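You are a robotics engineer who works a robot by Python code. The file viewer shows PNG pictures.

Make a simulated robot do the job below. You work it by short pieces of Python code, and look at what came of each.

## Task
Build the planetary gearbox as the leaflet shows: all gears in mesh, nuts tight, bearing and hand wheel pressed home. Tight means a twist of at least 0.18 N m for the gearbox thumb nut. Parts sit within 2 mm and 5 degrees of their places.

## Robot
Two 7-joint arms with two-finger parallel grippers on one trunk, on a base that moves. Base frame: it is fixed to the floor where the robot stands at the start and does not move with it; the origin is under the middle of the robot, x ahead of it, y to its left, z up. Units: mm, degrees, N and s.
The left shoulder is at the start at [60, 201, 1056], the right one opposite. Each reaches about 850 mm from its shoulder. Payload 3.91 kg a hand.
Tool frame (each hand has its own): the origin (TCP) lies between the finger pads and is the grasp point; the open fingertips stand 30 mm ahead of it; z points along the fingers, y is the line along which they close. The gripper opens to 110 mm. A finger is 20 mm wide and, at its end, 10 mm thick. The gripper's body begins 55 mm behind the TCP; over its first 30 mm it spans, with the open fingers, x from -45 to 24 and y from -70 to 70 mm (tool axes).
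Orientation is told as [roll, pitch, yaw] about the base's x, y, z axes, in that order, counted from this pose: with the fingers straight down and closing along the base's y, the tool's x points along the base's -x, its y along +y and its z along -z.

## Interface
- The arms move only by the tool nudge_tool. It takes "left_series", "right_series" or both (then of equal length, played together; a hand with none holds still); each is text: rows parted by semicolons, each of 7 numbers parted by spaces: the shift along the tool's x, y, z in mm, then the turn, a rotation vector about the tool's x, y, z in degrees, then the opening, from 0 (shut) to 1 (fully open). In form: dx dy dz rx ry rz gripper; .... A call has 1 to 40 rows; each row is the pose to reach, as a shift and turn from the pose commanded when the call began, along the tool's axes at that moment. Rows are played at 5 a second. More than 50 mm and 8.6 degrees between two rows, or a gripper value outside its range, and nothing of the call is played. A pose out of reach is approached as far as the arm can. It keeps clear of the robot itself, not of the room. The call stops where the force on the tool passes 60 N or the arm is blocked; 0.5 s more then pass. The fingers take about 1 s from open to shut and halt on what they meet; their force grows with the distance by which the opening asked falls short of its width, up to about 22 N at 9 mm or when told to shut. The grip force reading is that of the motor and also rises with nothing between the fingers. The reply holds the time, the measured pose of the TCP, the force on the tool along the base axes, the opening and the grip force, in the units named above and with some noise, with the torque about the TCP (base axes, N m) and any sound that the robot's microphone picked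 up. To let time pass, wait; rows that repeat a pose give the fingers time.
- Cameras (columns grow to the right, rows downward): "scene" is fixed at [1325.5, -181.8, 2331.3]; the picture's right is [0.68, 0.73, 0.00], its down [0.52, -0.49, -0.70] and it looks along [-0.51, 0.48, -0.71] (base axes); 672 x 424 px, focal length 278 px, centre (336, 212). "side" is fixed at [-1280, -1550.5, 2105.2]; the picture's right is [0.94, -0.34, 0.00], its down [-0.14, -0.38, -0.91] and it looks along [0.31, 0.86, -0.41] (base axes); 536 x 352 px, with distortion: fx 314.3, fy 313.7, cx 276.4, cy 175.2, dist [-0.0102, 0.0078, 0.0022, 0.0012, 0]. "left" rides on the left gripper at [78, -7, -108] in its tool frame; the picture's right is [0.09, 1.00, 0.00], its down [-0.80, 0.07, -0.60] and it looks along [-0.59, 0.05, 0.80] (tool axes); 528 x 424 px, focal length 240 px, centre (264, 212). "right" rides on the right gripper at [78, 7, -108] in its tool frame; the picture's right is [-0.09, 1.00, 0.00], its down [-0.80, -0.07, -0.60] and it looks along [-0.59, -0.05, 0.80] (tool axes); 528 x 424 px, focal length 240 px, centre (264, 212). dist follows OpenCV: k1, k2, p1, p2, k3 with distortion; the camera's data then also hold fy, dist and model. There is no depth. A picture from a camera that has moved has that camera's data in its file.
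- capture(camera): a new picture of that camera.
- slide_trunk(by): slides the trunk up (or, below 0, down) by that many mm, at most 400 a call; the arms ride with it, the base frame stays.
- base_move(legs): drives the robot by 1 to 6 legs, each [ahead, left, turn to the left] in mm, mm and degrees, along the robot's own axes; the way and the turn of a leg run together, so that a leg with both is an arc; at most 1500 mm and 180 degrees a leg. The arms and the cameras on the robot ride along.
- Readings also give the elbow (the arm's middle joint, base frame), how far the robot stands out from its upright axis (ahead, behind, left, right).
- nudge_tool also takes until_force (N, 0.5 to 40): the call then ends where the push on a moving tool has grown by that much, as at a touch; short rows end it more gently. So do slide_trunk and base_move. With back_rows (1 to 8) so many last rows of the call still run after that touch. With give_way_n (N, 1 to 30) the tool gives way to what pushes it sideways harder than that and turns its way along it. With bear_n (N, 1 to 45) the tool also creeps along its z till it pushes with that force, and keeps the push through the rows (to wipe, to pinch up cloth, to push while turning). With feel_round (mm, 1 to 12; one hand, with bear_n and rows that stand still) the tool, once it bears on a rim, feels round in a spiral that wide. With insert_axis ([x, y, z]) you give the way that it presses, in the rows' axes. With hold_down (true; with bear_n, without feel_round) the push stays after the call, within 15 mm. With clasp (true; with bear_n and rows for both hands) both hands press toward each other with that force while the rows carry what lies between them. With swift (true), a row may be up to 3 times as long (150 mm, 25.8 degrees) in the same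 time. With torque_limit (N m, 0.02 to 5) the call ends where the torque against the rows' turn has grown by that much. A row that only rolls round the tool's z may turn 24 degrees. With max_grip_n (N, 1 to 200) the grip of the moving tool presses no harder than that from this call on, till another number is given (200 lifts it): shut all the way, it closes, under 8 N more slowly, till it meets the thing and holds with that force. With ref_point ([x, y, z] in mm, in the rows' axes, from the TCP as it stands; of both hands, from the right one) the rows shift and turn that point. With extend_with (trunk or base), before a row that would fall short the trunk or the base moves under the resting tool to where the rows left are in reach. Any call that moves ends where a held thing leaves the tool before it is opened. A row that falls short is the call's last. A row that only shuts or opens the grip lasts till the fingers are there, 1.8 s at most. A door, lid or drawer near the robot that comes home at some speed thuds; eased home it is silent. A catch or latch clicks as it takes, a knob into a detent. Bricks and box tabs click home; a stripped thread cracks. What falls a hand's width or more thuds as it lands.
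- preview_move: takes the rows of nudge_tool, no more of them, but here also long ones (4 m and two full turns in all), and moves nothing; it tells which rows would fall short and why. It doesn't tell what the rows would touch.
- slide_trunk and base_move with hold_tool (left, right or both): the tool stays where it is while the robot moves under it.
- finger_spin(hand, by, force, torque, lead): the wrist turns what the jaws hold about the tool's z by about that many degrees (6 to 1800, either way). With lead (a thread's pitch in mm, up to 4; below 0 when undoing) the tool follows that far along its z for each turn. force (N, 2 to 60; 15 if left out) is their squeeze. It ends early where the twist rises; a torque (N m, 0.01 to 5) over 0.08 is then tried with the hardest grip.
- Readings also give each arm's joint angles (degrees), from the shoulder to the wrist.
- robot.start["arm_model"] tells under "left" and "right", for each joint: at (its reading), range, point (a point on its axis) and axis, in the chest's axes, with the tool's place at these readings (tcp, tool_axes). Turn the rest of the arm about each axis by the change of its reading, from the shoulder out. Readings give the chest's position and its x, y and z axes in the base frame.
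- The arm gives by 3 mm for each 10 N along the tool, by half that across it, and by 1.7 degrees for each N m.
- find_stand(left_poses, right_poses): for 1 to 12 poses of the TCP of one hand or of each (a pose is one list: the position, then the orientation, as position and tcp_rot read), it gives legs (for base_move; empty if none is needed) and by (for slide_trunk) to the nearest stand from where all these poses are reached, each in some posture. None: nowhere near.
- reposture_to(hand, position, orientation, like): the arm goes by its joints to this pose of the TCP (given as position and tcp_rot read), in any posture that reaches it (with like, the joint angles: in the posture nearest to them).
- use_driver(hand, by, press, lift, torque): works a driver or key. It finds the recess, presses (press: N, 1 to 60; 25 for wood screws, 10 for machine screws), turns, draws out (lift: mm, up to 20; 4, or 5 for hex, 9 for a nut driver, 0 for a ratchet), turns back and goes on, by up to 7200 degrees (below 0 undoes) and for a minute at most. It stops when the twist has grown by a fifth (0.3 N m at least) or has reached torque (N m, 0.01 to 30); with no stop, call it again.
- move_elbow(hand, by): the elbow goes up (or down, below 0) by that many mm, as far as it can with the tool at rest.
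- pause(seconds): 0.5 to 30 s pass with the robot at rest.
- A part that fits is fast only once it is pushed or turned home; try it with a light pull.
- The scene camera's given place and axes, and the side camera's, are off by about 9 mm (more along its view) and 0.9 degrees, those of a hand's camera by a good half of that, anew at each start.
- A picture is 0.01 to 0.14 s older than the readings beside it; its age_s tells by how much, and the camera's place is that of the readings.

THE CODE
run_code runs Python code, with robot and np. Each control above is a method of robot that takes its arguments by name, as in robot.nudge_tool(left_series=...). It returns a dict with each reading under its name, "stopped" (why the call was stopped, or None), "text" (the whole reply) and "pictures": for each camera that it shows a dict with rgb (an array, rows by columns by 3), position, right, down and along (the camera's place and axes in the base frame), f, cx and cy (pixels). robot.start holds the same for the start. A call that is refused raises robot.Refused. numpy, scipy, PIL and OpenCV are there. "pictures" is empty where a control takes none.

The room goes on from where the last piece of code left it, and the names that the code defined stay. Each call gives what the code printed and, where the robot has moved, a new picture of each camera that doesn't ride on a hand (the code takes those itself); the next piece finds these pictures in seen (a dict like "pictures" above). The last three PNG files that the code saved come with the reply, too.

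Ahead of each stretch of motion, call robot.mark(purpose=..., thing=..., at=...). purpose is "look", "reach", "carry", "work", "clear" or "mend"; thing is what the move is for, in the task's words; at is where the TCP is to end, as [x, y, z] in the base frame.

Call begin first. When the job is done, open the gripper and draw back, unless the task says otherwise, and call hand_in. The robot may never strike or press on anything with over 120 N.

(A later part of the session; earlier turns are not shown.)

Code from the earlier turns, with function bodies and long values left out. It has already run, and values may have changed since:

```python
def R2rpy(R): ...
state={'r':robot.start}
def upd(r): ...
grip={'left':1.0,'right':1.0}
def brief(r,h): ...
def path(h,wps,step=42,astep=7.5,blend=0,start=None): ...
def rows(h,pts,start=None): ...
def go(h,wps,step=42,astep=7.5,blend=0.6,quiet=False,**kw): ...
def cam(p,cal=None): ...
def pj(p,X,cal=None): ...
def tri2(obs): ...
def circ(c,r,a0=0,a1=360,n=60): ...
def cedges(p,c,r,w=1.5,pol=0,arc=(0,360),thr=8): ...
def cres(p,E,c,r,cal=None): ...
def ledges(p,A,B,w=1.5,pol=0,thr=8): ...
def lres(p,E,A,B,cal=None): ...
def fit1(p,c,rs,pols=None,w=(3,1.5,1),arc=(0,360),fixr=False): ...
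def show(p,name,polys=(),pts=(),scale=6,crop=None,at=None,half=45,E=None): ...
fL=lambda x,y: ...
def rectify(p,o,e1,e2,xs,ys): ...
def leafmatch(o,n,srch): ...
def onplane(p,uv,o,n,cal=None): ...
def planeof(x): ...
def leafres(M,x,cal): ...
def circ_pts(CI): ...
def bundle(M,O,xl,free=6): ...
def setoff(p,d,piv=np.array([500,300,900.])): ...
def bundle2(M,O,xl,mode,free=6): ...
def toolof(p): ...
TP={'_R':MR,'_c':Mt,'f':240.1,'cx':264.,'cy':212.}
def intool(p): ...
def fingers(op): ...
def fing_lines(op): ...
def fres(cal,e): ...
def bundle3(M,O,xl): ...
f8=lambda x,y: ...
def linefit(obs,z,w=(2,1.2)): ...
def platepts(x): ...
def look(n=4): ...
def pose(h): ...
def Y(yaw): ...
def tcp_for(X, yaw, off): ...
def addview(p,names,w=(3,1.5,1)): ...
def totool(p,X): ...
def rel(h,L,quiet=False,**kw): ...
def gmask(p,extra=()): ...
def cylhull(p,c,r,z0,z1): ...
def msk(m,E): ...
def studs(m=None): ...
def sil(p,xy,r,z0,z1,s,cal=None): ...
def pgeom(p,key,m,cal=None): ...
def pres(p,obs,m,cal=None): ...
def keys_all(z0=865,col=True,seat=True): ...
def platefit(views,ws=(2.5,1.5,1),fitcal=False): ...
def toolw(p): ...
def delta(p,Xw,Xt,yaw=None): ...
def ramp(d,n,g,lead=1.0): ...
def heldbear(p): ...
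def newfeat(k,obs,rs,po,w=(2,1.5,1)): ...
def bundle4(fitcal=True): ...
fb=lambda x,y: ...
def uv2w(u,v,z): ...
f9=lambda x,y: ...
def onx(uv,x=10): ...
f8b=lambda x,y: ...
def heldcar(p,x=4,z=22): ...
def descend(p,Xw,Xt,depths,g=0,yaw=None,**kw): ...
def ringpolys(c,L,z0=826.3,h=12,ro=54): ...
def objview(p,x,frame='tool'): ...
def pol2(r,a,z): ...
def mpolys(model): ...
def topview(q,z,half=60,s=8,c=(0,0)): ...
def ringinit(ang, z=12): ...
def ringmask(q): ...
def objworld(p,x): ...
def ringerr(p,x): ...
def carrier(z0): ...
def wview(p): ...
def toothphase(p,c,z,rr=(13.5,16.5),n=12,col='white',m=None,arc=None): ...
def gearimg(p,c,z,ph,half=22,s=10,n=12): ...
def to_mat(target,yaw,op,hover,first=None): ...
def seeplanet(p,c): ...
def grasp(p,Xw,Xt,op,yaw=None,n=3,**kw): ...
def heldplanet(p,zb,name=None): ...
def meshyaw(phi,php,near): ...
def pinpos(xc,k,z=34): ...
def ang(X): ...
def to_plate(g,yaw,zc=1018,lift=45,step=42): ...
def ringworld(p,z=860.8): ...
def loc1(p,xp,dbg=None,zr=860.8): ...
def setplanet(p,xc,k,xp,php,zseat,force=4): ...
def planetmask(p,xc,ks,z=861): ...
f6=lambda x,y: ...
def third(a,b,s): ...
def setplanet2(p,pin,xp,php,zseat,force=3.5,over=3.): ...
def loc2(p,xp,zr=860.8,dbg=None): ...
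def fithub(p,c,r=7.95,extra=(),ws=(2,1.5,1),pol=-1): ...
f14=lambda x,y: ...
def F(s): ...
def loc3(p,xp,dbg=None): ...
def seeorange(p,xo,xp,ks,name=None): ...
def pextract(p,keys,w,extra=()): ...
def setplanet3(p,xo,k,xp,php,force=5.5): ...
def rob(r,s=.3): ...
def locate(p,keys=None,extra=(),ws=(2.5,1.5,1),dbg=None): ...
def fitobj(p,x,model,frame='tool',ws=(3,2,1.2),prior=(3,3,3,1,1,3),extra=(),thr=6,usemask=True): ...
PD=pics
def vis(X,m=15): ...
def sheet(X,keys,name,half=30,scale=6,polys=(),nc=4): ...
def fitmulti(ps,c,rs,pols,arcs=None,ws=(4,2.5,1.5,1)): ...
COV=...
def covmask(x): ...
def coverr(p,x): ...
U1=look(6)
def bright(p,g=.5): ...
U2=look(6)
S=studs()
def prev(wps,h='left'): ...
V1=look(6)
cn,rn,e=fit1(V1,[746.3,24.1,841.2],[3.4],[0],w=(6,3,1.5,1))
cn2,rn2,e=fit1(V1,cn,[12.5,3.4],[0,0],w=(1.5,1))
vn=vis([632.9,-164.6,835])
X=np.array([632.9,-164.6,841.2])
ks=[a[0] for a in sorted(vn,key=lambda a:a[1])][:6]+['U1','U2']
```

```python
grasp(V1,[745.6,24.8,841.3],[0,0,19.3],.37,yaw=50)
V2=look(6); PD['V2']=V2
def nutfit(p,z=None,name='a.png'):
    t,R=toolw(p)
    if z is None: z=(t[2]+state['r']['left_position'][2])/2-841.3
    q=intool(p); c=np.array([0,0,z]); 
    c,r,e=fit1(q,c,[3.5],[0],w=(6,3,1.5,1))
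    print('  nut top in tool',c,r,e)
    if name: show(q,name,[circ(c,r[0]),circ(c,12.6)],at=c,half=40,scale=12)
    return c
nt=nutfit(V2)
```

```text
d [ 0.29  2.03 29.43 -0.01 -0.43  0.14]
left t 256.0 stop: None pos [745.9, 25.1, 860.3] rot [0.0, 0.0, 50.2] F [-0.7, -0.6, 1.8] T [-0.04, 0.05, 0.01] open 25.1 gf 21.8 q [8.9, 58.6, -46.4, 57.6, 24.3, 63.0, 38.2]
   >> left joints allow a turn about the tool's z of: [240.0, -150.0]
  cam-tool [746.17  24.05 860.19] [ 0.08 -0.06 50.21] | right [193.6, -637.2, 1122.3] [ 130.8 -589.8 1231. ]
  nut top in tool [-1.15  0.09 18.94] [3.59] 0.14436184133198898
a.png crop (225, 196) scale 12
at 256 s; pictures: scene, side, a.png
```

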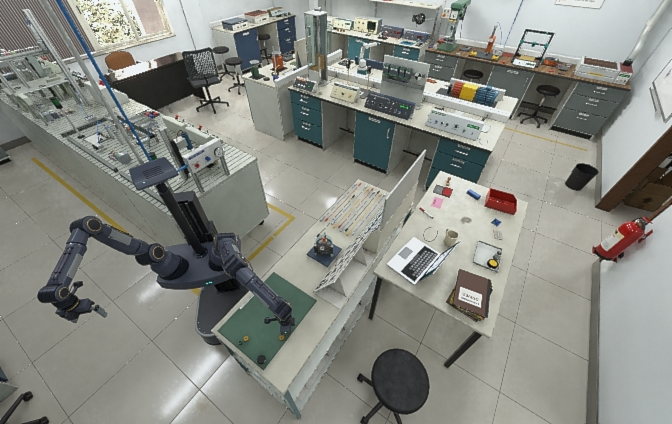

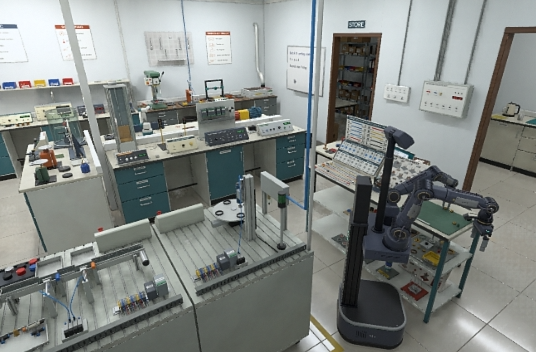

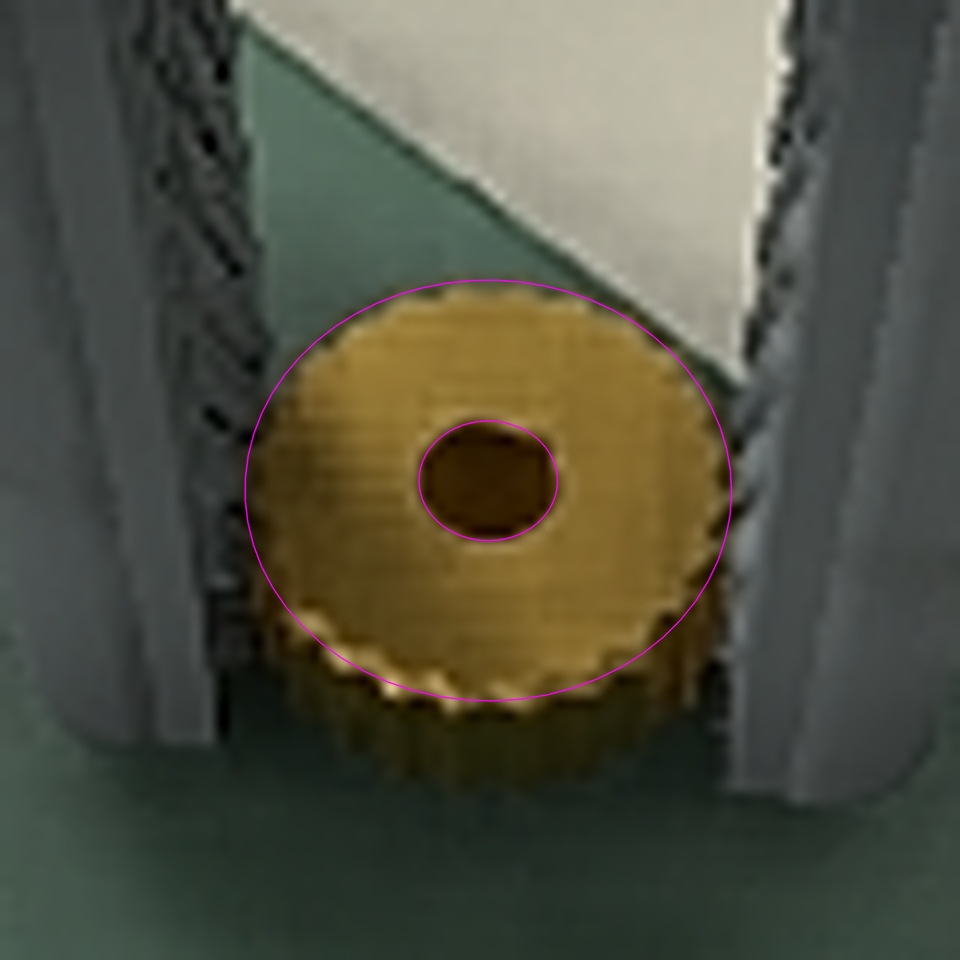

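```python
xn=np.array([-0.85,0.08,34.0,0,0,0])
s=S[0]
robot.mark(purpose='carry',thing='thumb nut',at=[s[0],s[1],992])
g=tcp_for([*s,965.5],125,xn[:3]); print(g)
to_plate(g,125,zc=1016,lift=55)
V3=look(6); PD['V3']=V3
nm_=lambda x:[cylhull(TP,x[:2],13.5,x[2]-15,x[2])]
locate(V3,keys=keys_all(943,col=False,seat=False)+[('edge',2)],extra=nm_(xn),dbg='a.png')
o=objworld(V3,xn)[0]; print(o,o[:2]-s,R2rpy(toolw(V3)[1]))
nutfit(V3,z=18.94,name=None)
xw,q,E=fitobj(V3,[490.7,504.5,935.3,0,0,12.6],COV,'world',ws=(2,1.5,1),extra=nm_(xn))
show(q,'b.png',mpolys(COV),scale=3,E=E)
```

```text
[551.96 517.12 999.5 ]
left t 259.8 stop: None pos [554.3, 517.7, 1001.5] rot [-0.1, -0.6, 124.9] F [-0.3, -0.2, -0.8] T [-0.04, 0.01, -0.04] open 25.1 gf 22.1 q [71.1, 49.9, -55.3, 22.7, 44.3, 94.7, 63.9]
   >> left joints allow a turn about the tool's z of: [240.0, -110.0]
  cam-tool [ 553.64  518.05 1000.17] [ -0.23  -0.51 124.82] | right [196.0, -635.2, 1123.0] [ 132.3 -589.3 1231.6]
  locate [-0.4   0.01  1.21 -0.16 -0.07 -0.03] sd [0.21 0.17 0.12] med 0.04 6
a.png crop (0, 150) scale 3
[552.84 518.66 967.15] [1.43 0.89] [ -0.19  -0.34 124.8 ]
  nut top in tool [-1.25 -0.03 18.94] [3.62] 0.10338560016690626
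  obj [489.8  504.33 934.39   0.19   1.82  13.52] sd [0.15 0.05 0.2  0.19 0.28 0.1 ] res [(21, 0.06), (9, 0.02), (27, 0.5), (31, 0.03), (68, -0.1), (27, -0.07)]
b.png crop (0, 150) scale 3
at 260 s; pictures: scene, side, a.png, b.png
```

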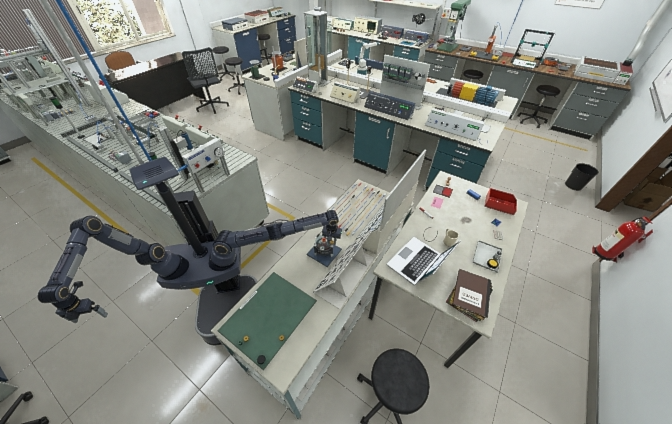

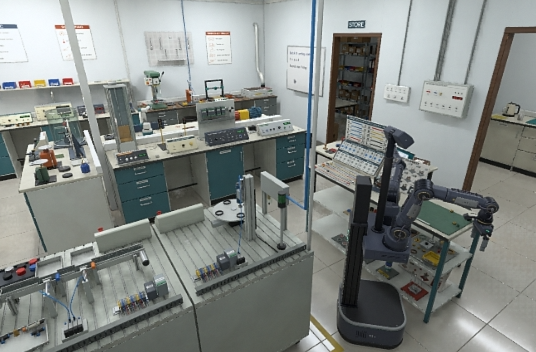

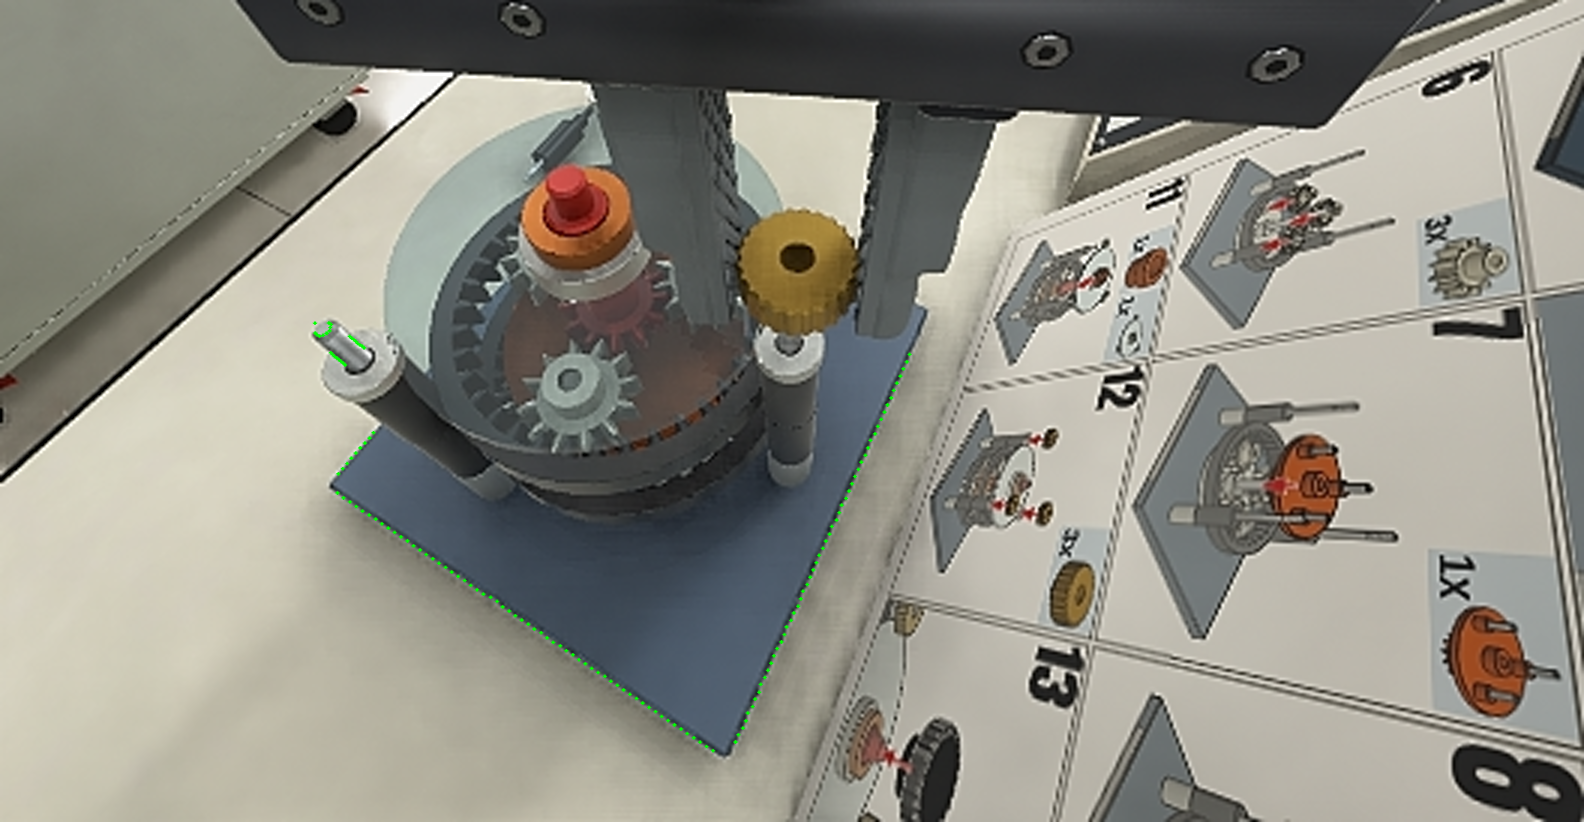

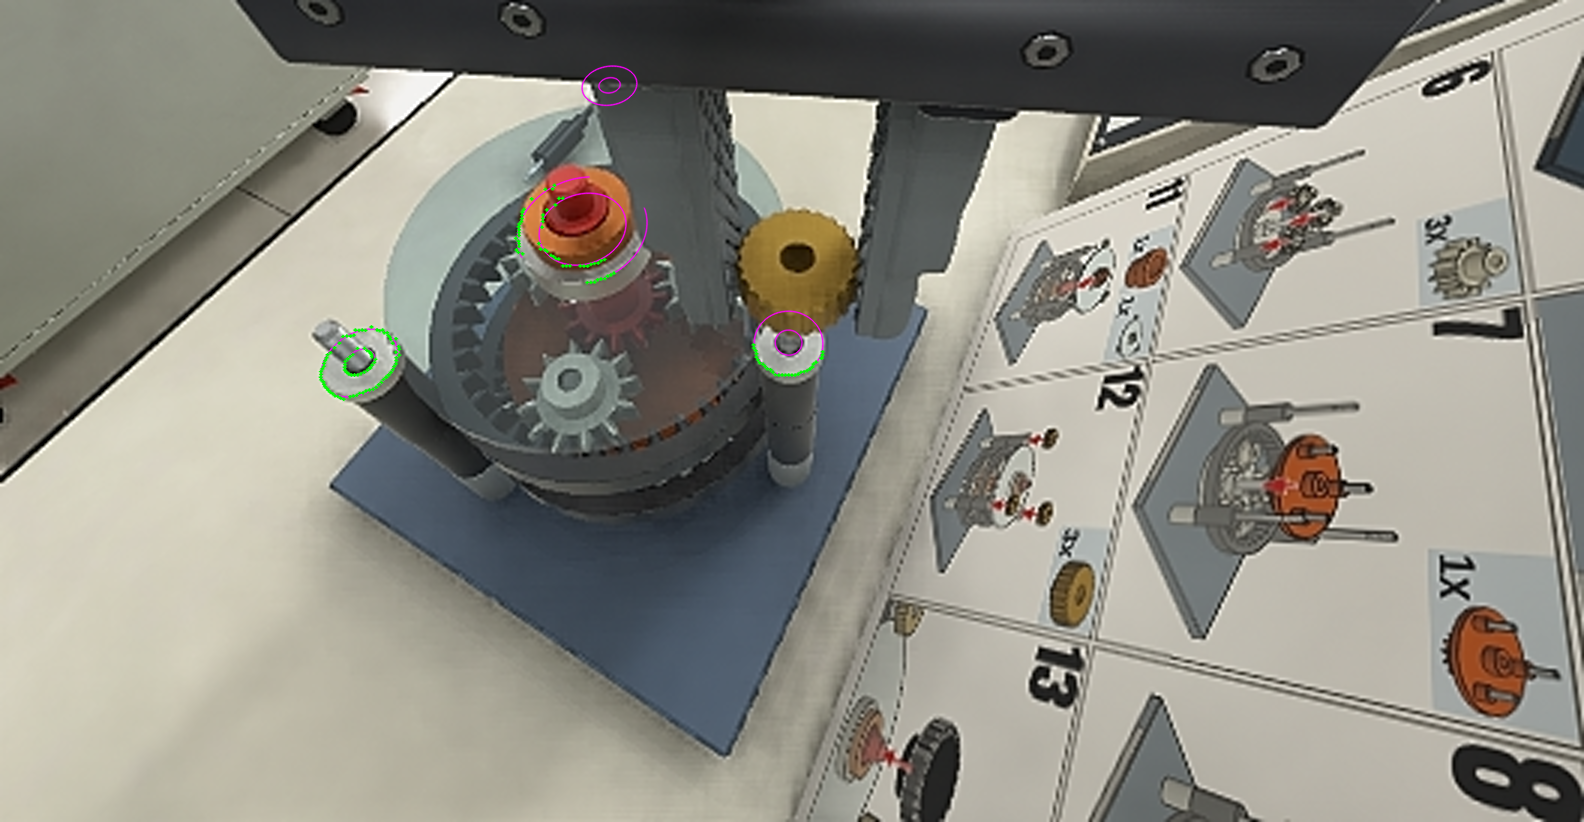

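```python
def eyefit(p,s,z=940.3,half=85):
    R_,c_,f_=cam(p); az=np.degrees(np.arctan2(*(c_[:2]-s)[::-1]))
    c,r,e=fit1(p,[*s,z],[8.87],[0],w=(2,1.5,1),arc=(az-half,az+half),fixr=True); print('  eyelet-stud',c[:2]-s,e); return c
ce=eyefit(V3,s); eyefit(V3,S[2],half=120)
show(V3,'a.png',[circ([*s,940.3],8.87),circ([*s,940.3],3.0),circ([*s,958.4],3.0),circ(o,3.4),circ(o+[0,0,5],12.8,230,390)],at=[*s,955],half=35,scale=14)
```

```text
eyelet-stud [-0.37  0.21] 0.14849782992011323
  eyelet-stud [ 0.41 -0.31] 0.1893851920328859
a.png crop (228, 220) scale 14
at 260 s; pictures: a.png
```

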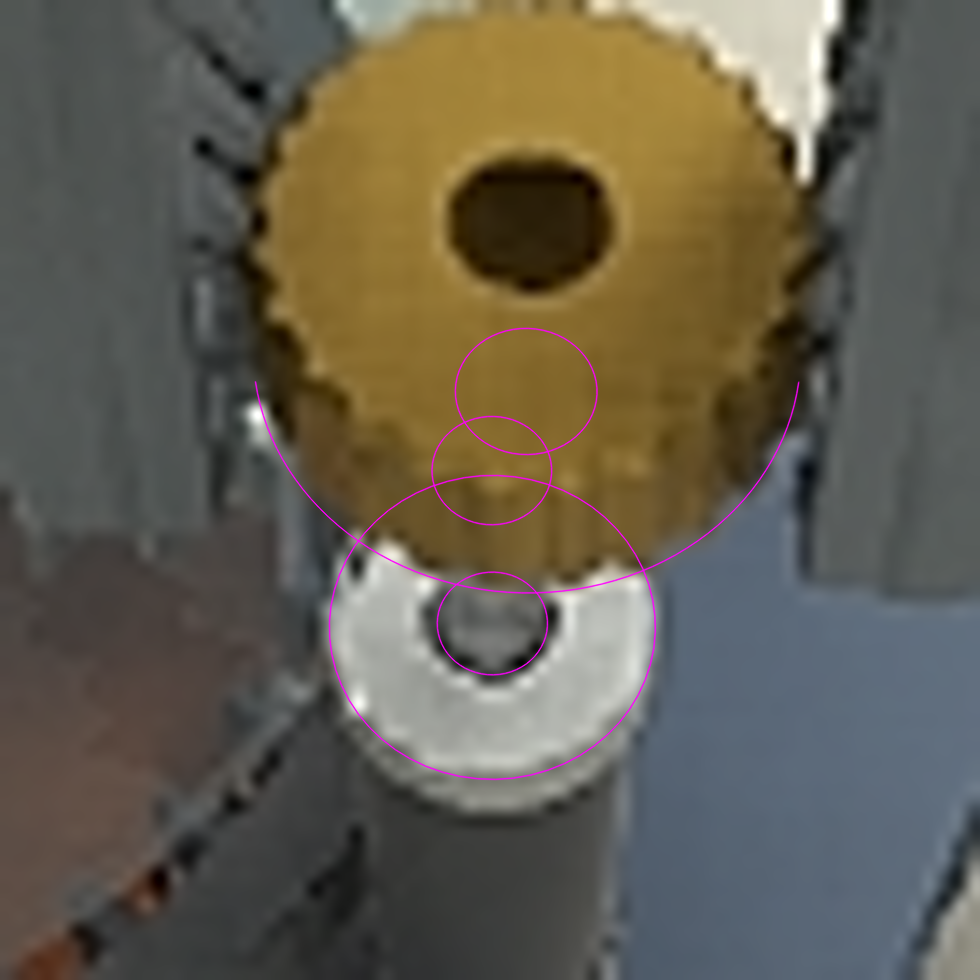

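```python
descend(V3,s+[-.15,.1],[-1.0,0.03,34.0],[2,4,6,8,10,12,14,16,18,20,22,24,26,28],yaw=124.8,until_force=4)
V4=look(6); PD['V4']=V4
locate(V4,keys=keys_all(943,col=False,seat=False)+[('edge',2)],extra=nm_(xn))
nt=nutfit(V4,z=18.94,name=None); xn[:2]=nt[:2]+[.2,0]
o=objworld(V4,xn)[0]; print(o,o[:2]-s,R2rpy(toolw(V4)[1]))
show(V4,'a.png',[circ([*s,940.3],8.87),circ([*s,958.4],3.0)],at=[*s,955],half=35,scale=14)
```

```text
first [-0.19  1.75  1.99 -0.1   0.17 -0.    0.  ] last [-0.04  1.83 27.99 -0.1   0.17 -0.    0.  ]
left t 263.1 stop: stopped in row 14 (left hand): the force on the tool changed by as much as was asked; the commanded pose now lies on the row's line, as far along as the tool got pos [551.4, 518.7, 976.7] rot [-0.1, 0.0, 124.7] F [0.4, -0.8, 1.8] T [-0.04, 0.0, -0.01] open 25.1 gf 22.2 q [69.7, 50.4, -54.9, 27.4, 43.8, 91.0, 62.1]
   >> left joints allow a turn about the tool's z of: [240.0, -110.0]
   >> stopped in row 14 (left hand): the force on the tool changed by as much as was asked; the commanded pose now lies on the row's line, as far along as the tool got
  cam-tool [550.97 518.22 975.55] [ -0.08   0.03 124.74] | right [196.0, -635.1, 1122.9] [ 132.3 -589.3 1231.6]
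  locate [ 0.72 -0.96  1.26 -0.11 -0.03  0.01] sd [0.2  0.15 0.12] med 0.04 6
  nut top in tool [-1.29 -0.09 18.94] [1.83] 0.08777974731894247
[551.24 517.92 942.66] [-0.16  0.15] [ -0.03   0.14 124.75]
a.png crop (230, 203) scale 14
at 263 s; pictures: scene, side, a.png
```

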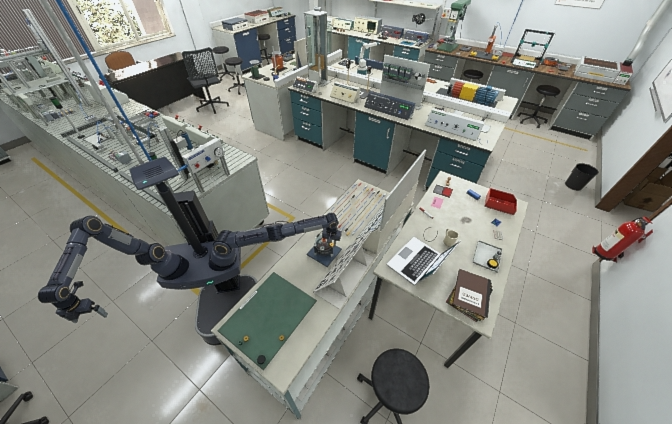

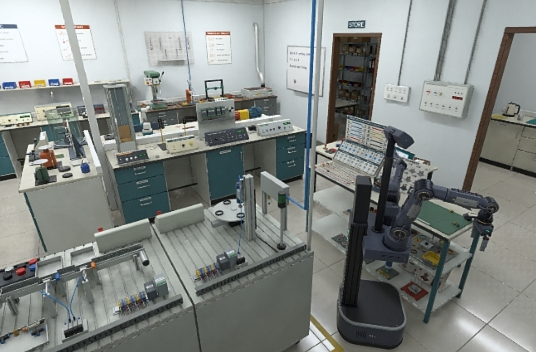

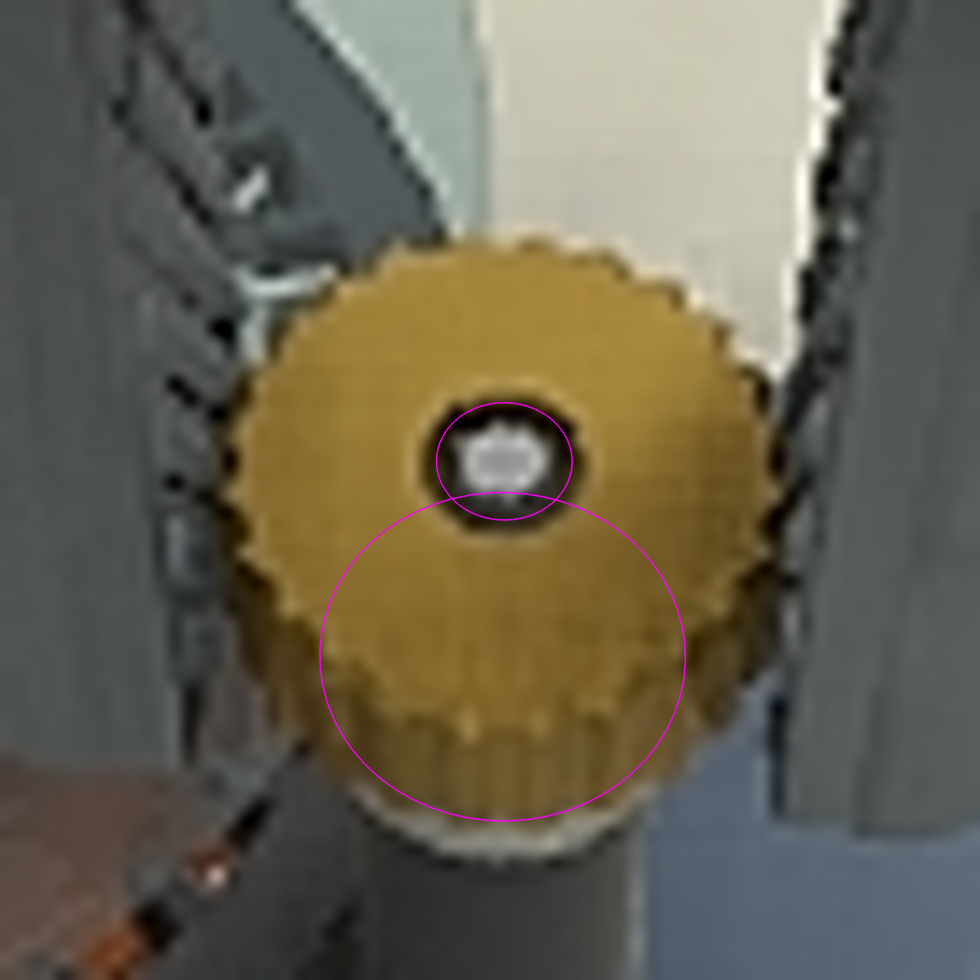

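```python
robot.mark(purpose='work',thing='thumb nut',at=[s[0],s[1],974.5])
L=[(0,0,0,a,0) for a in [0,8,22,40,60,80,100,120,140,160,180,198,212,220]]
r=rel('left',L,bear_n=3,torque_limit=.2,ref_point=[-1.1,-0.05,0])
V5=look(6); PD['V5']=V5
locate(V5,keys=keys_all(943,col=False,seat=False)+[('edge',2)],extra=nm_(xn),dbg='b.png')
t,R_=toolw(V5); print('tool',t,R2rpy(R_),'stud in tool',totool(V5,[*s,958.4]))
nt=nutfit(V5,z=18.94,name='a.png')
```

```text
left t 266.5 stop: None pos [553.0, 519.8, 976.0] rot [0.1, 0.1, -95.6] F [1.6, -1.8, 2.8] T [0.03, -0.05, 0.01] open 25.1 gf 22.3 q [75.8, 47.2, -26.4, 26.5, 19.5, 88.2, -152.9]
   >> left joints allow a turn about the tool's z of: [20.0, -330.0]
  cam-tool [551.71 517.92 976.33] [  0.05  -0.02 -95.65] | right [195.9, -635.4, 1122.9] [ 132.1 -589.5 1231.6]
  locate [-0.05  0.92  0.32  0.04 -0.02  0.07] sd [0.17 0.14 0.09] med 0.05 5
b.png crop (0, 150) scale 3
tool [551.79 518.91 976.59] [  0.06   0.02 -95.58] stud in tool [-1.18 -0.29 18.19]
  nut top in tool [-0.77 -0.89 18.94] [3.05] 0.15333370087547665
a.png crop (227, 196) scale 12
at 267 s; pictures: scene, side, b.png, a.png
```

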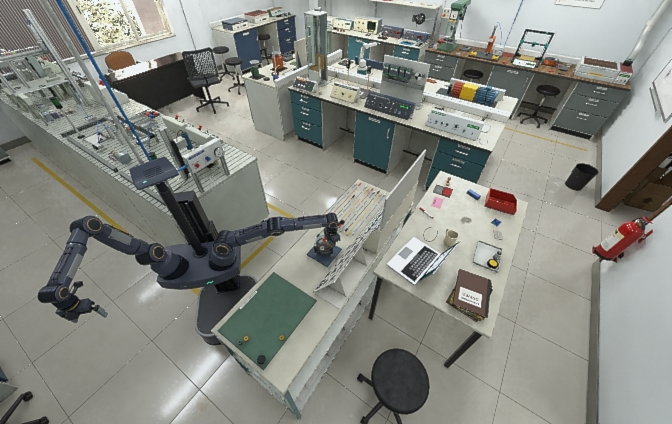

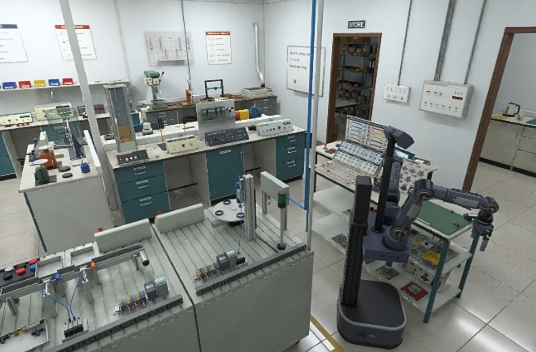

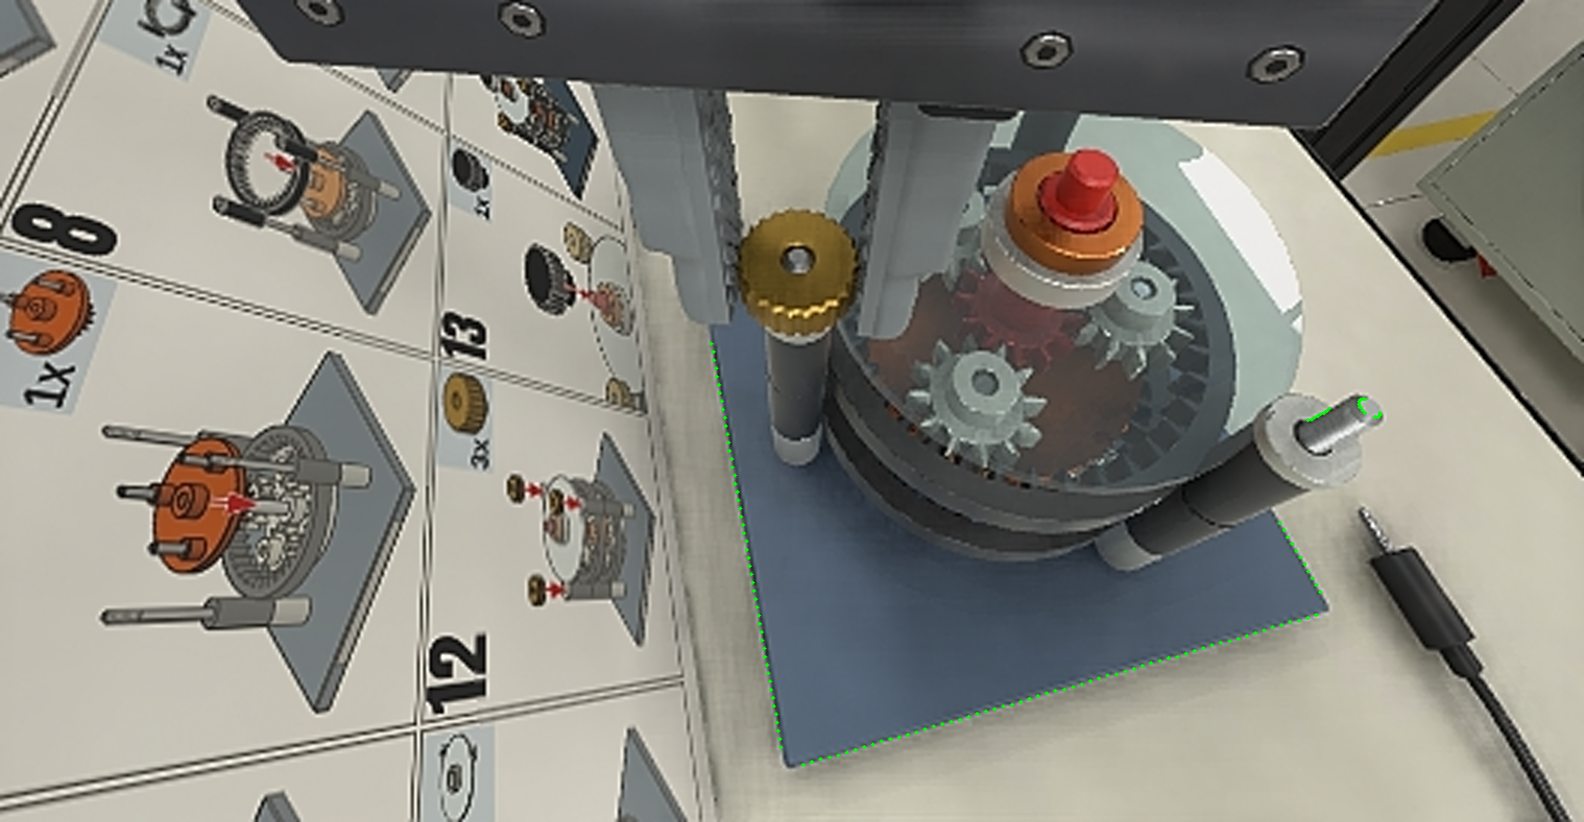

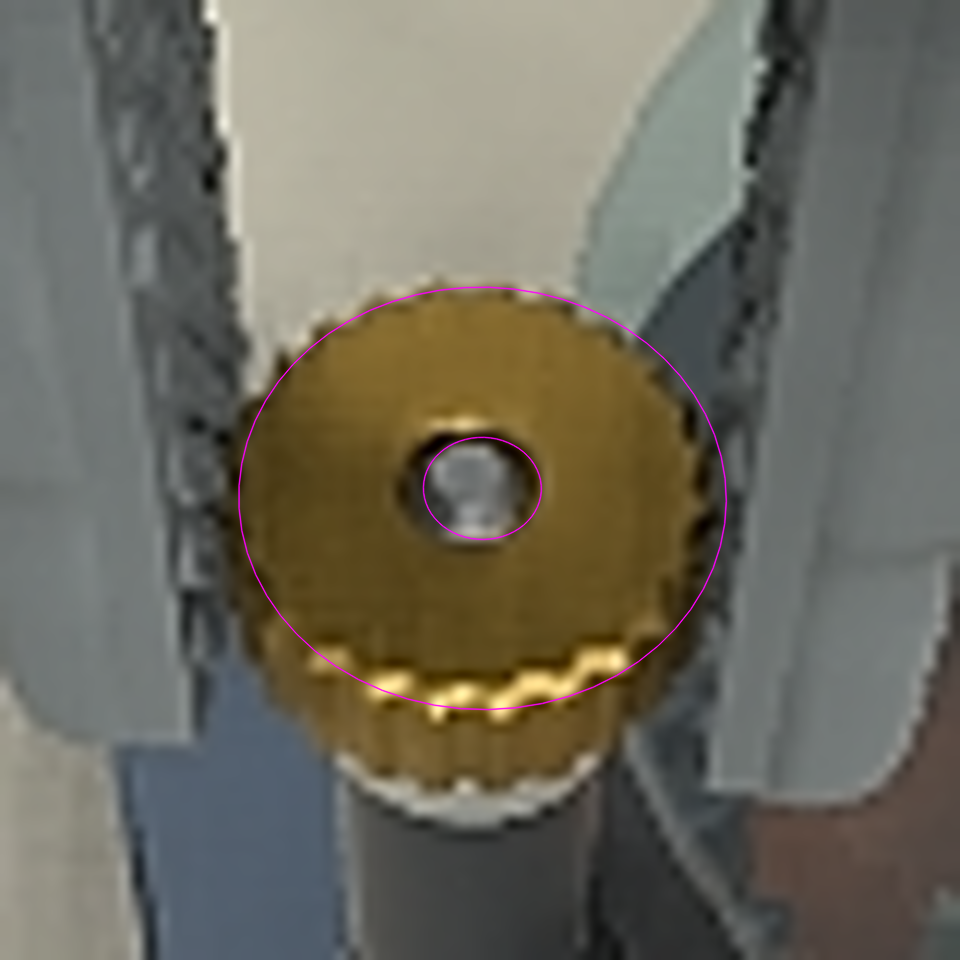

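```python
def windback(off,ang,op=.31,dz=-1.2):
    n=int(np.ceil(ang/21)); A=np.concatenate([[0],np.cumsum([.5]+[1]*(n-1)+[.5])]); A=A/A[-1]*ang
    L=[(0,0,dz*.6,0,op)]
    L=[(0,0,0,0,op),(off[0],off[1],dz,-3,op)]+[(off[0],off[1],dz,-a,op) for a in A[1:]]
    return rel('left',L)
windback([-1.1,-.2],170)
V6=look(6); PD['V6']=V6
locate(V6,keys=keys_all(943,col=False,seat=False)+[('edge',2)],extra=nm_(xn))
t,R_=toolw(V6); print('tool',t,R2rpy(R_),'stud in tool',totool(V6,[*s,958.4]))
show(V6,'a.png',[circ([*s,957.5],12.6),circ([*s,958.4],1.8)],at=[*s,955],half=35,scale=14)
```

```text
left t 271.1 stop: None pos [550.5, 517.8, 975.6] rot [0.2, -0.4, 74.8] F [0.1, -0.7, 0.6] T [0.05, -0.02, -0.02] open 33.6 gf 0.0 q [71.6, 48.3, -43.4, 27.8, 33.4, 89.3, 14.0]
   >> left joints allow a turn about the tool's z of: [190.0, -160.0]
  cam-tool [549.57 518.02 974.91] [ 0.14 -0.14 74.77] | right [196.0, -635.1, 1123.1] [ 132.2 -589.2 1231.7]
  locate [ 0.44 -0.67  1.54  0.05 -0.11 -0.03] sd [0.12 0.11 0.08] med 0.06 7
tool [550.27 517.44 976.55] [ 0.05 -0.22 74.74] stud in tool [-0.55 -1.02 18.15]
a.png crop (232, 204) scale 14
at 271 s; pictures: scene, side, a.png
```

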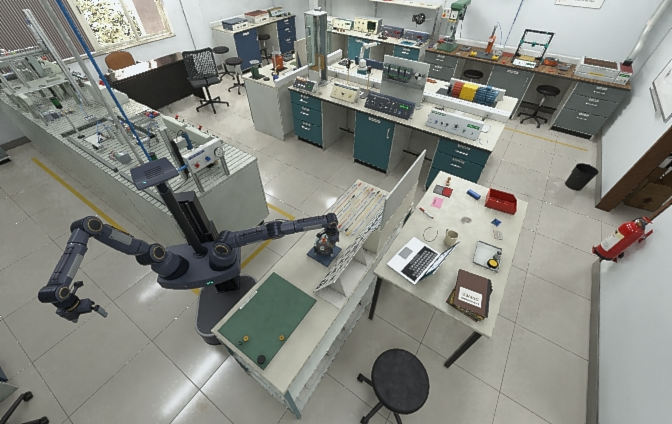

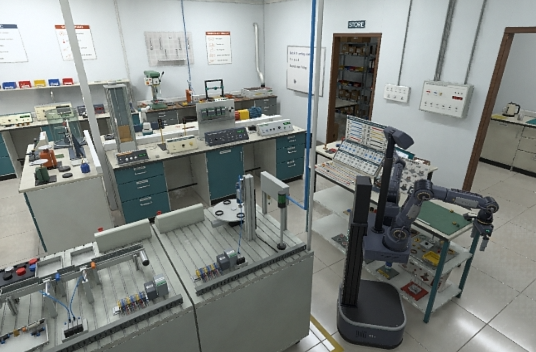

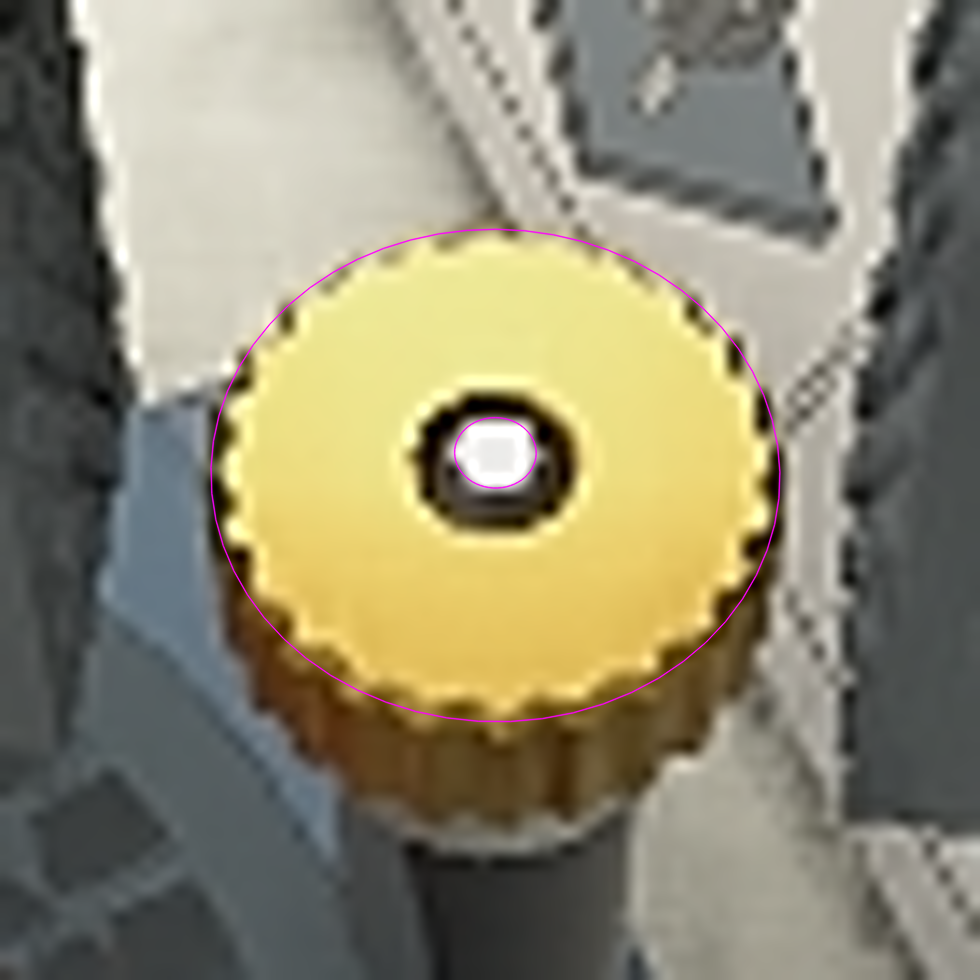

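```python
r=upd(robot.finger_spin(hand='left',by=1080,force=15,torque=.26,lead=1.0)); brief(r,'left'); grip['left']=r['left_opening']/110
V7=look(6); PD['V7']=V7
locate(V7,keys=keys_all(943,col=False,seat=False)+[('edge',2)],extra=nm_(xn),dbg='b.png')
t,R_=toolw(V7); print('tool',t,R2rpy(R_),'stud in tool',totool(V7,[*s,958.4]))
show(V7,'a.png',[circ([*s,955.3],12.6),circ([*s,958.4],1.8)],at=[*s,955],half=35,scale=14)
```

```text
left t 338.6 stop: it turns too hard, or the strokes slip, at about 0.25 N m pos [551.6, 518.5, 972.1] rot [0.1, 0.3, 62.7] F [-1.1, -0.6, -0.9] T [-0.01, -0.02, -0.03] open 40.1 gf 0.0 q [77.6, 46.8, -18.7, 26.4, 12.9, 88.0, 6.8]
   >> fingers rolled: 893.0
   >> strokes: 8
   >> stopped: it turns too hard, or the strokes slip, at about 0.25 N m
  cam-tool [549.87 518.66 972.  ] [ 0.09  0.38 62.55] | right [196.0, -635.0, 1123.1] [ 132.2 -589.1 1231.8]
  locate [ 1.02 -0.42  0.53 -0.   -0.08  0.02] sd [0.27 0.28 0.07] med 0.05 5
b.png crop (0, 150) scale 3
tool [551.02 518.25 972.58] [ 0.02  0.34 62.57] stud in tool [ 0.16 -0.57 14.18]
a.png crop (231, 201) scale 14
at 339 s; pictures: scene, side, b.png, a.png
```

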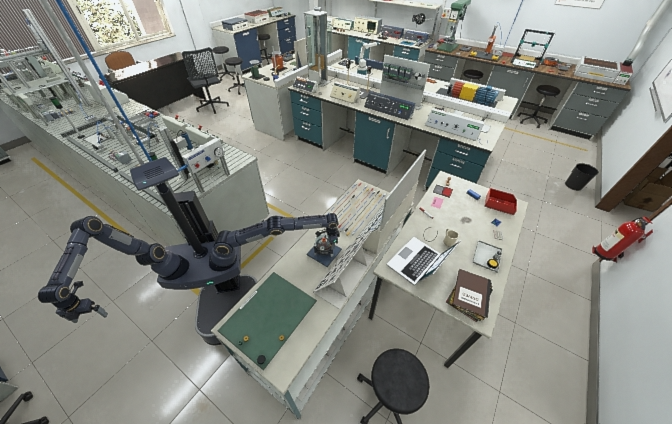

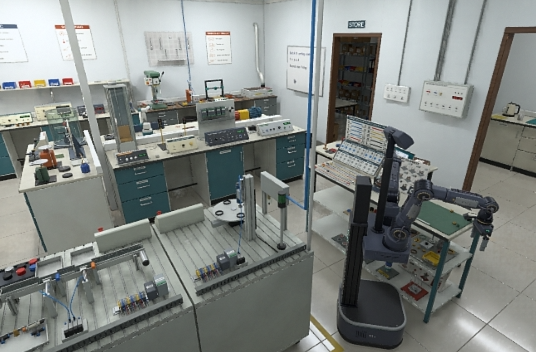

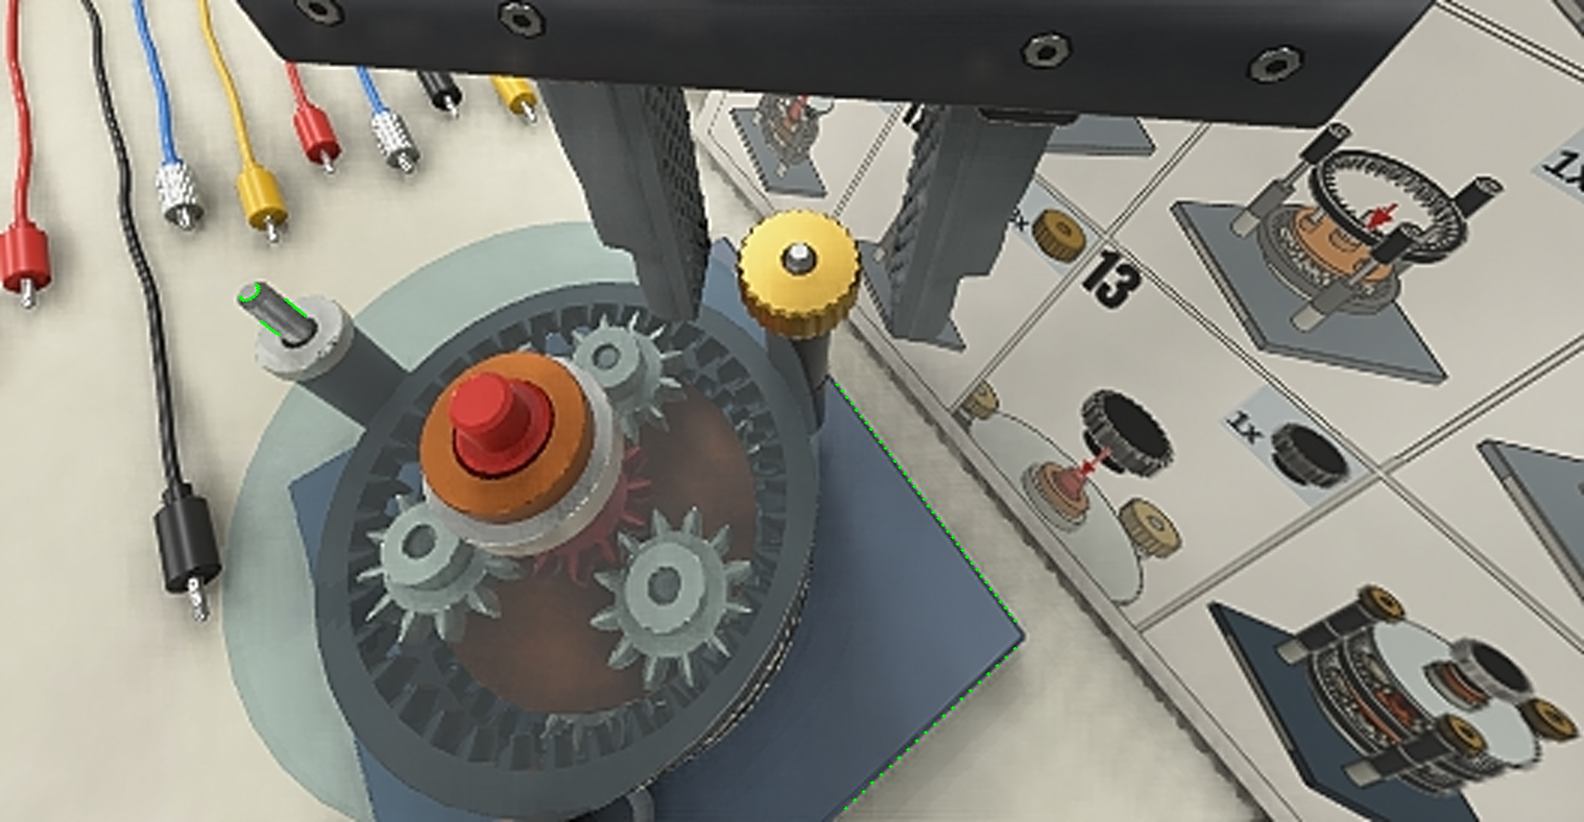

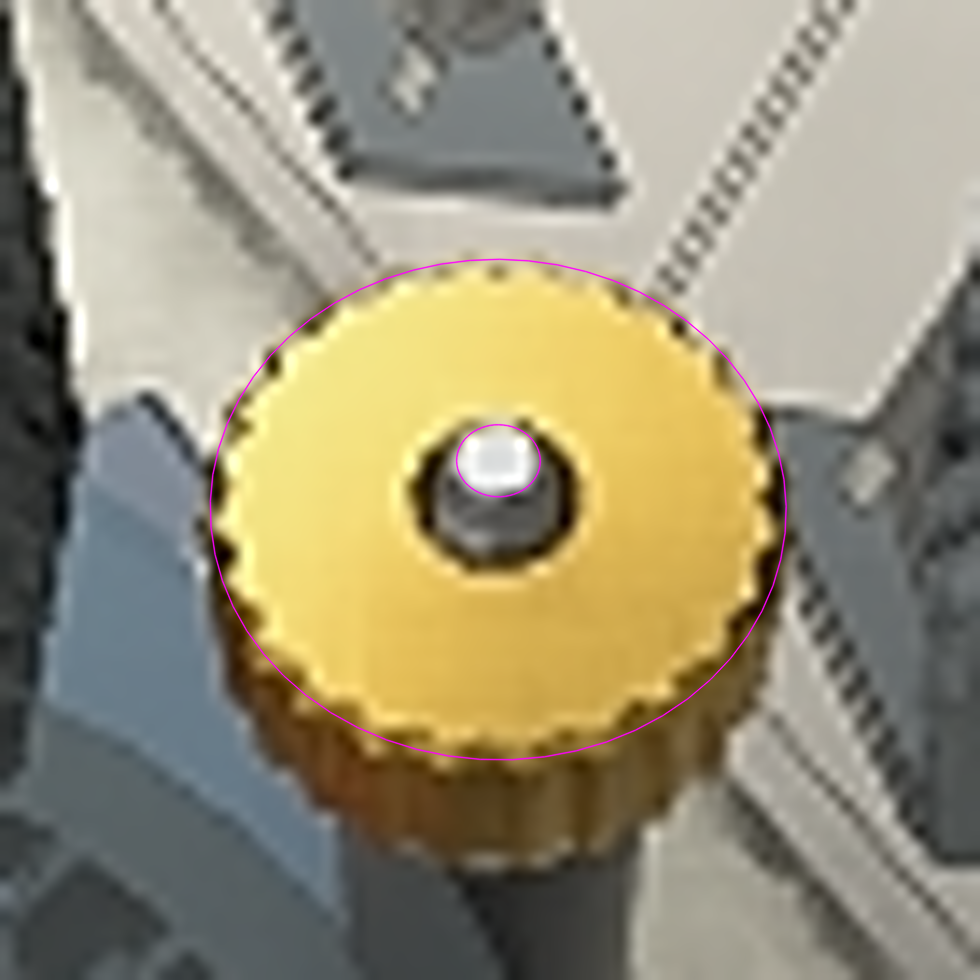

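```python
robot.mark(purpose='reach',thing='thumb nut',at=[757,-27,860.5])
p0,_=pose('left'); tg=np.array([756.5,-26.6,860.5])
go('left',[(p0+[0,0,38],None,.37),([640,270,1010],Y(57),.37),([tg[0]-5,tg[1]+15,965],Y(50),.37),(tg+[0,0,62],None,.37),(tg+[0,0,30],None,.37)])
W1=look(6); PD['W1']=W1
cn,rn,e=fit1(W1,[756.5,-26.6,841.3],[3.5],[0],w=(6,3,1.5,1)); print(cn,rn,e)
show(W1,'a.png',[circ(cn,rn[0]),circ(cn,12.6)],scale=3)
```

```text
left t 343.2 stop: None pos [759.5, -24.8, 893.0] rot [-0.1, -0.3, 50.4] F [0.0, 0.3, -0.4] T [0.01, -0.02, -0.03] open 40.1 gf 0.1 q [15.9, 53.4, -16.7, 51.9, -5.3, 67.0, 57.6]
   >> left joints allow a turn about the tool's z of: [250.0, -130.0]
  cam-tool [757.49 -24.14 891.22] [-0.15 -0.25 50.35] | right [194.6, -636.9, 1123.5] [ 131.1 -589.6 1230.9]
[755.57 -26.39 841.3 ] [3.54] 0.11043102725212642
a.png crop (0, 150) scale 3
at 343 s; pictures: scene, side, a.png
```

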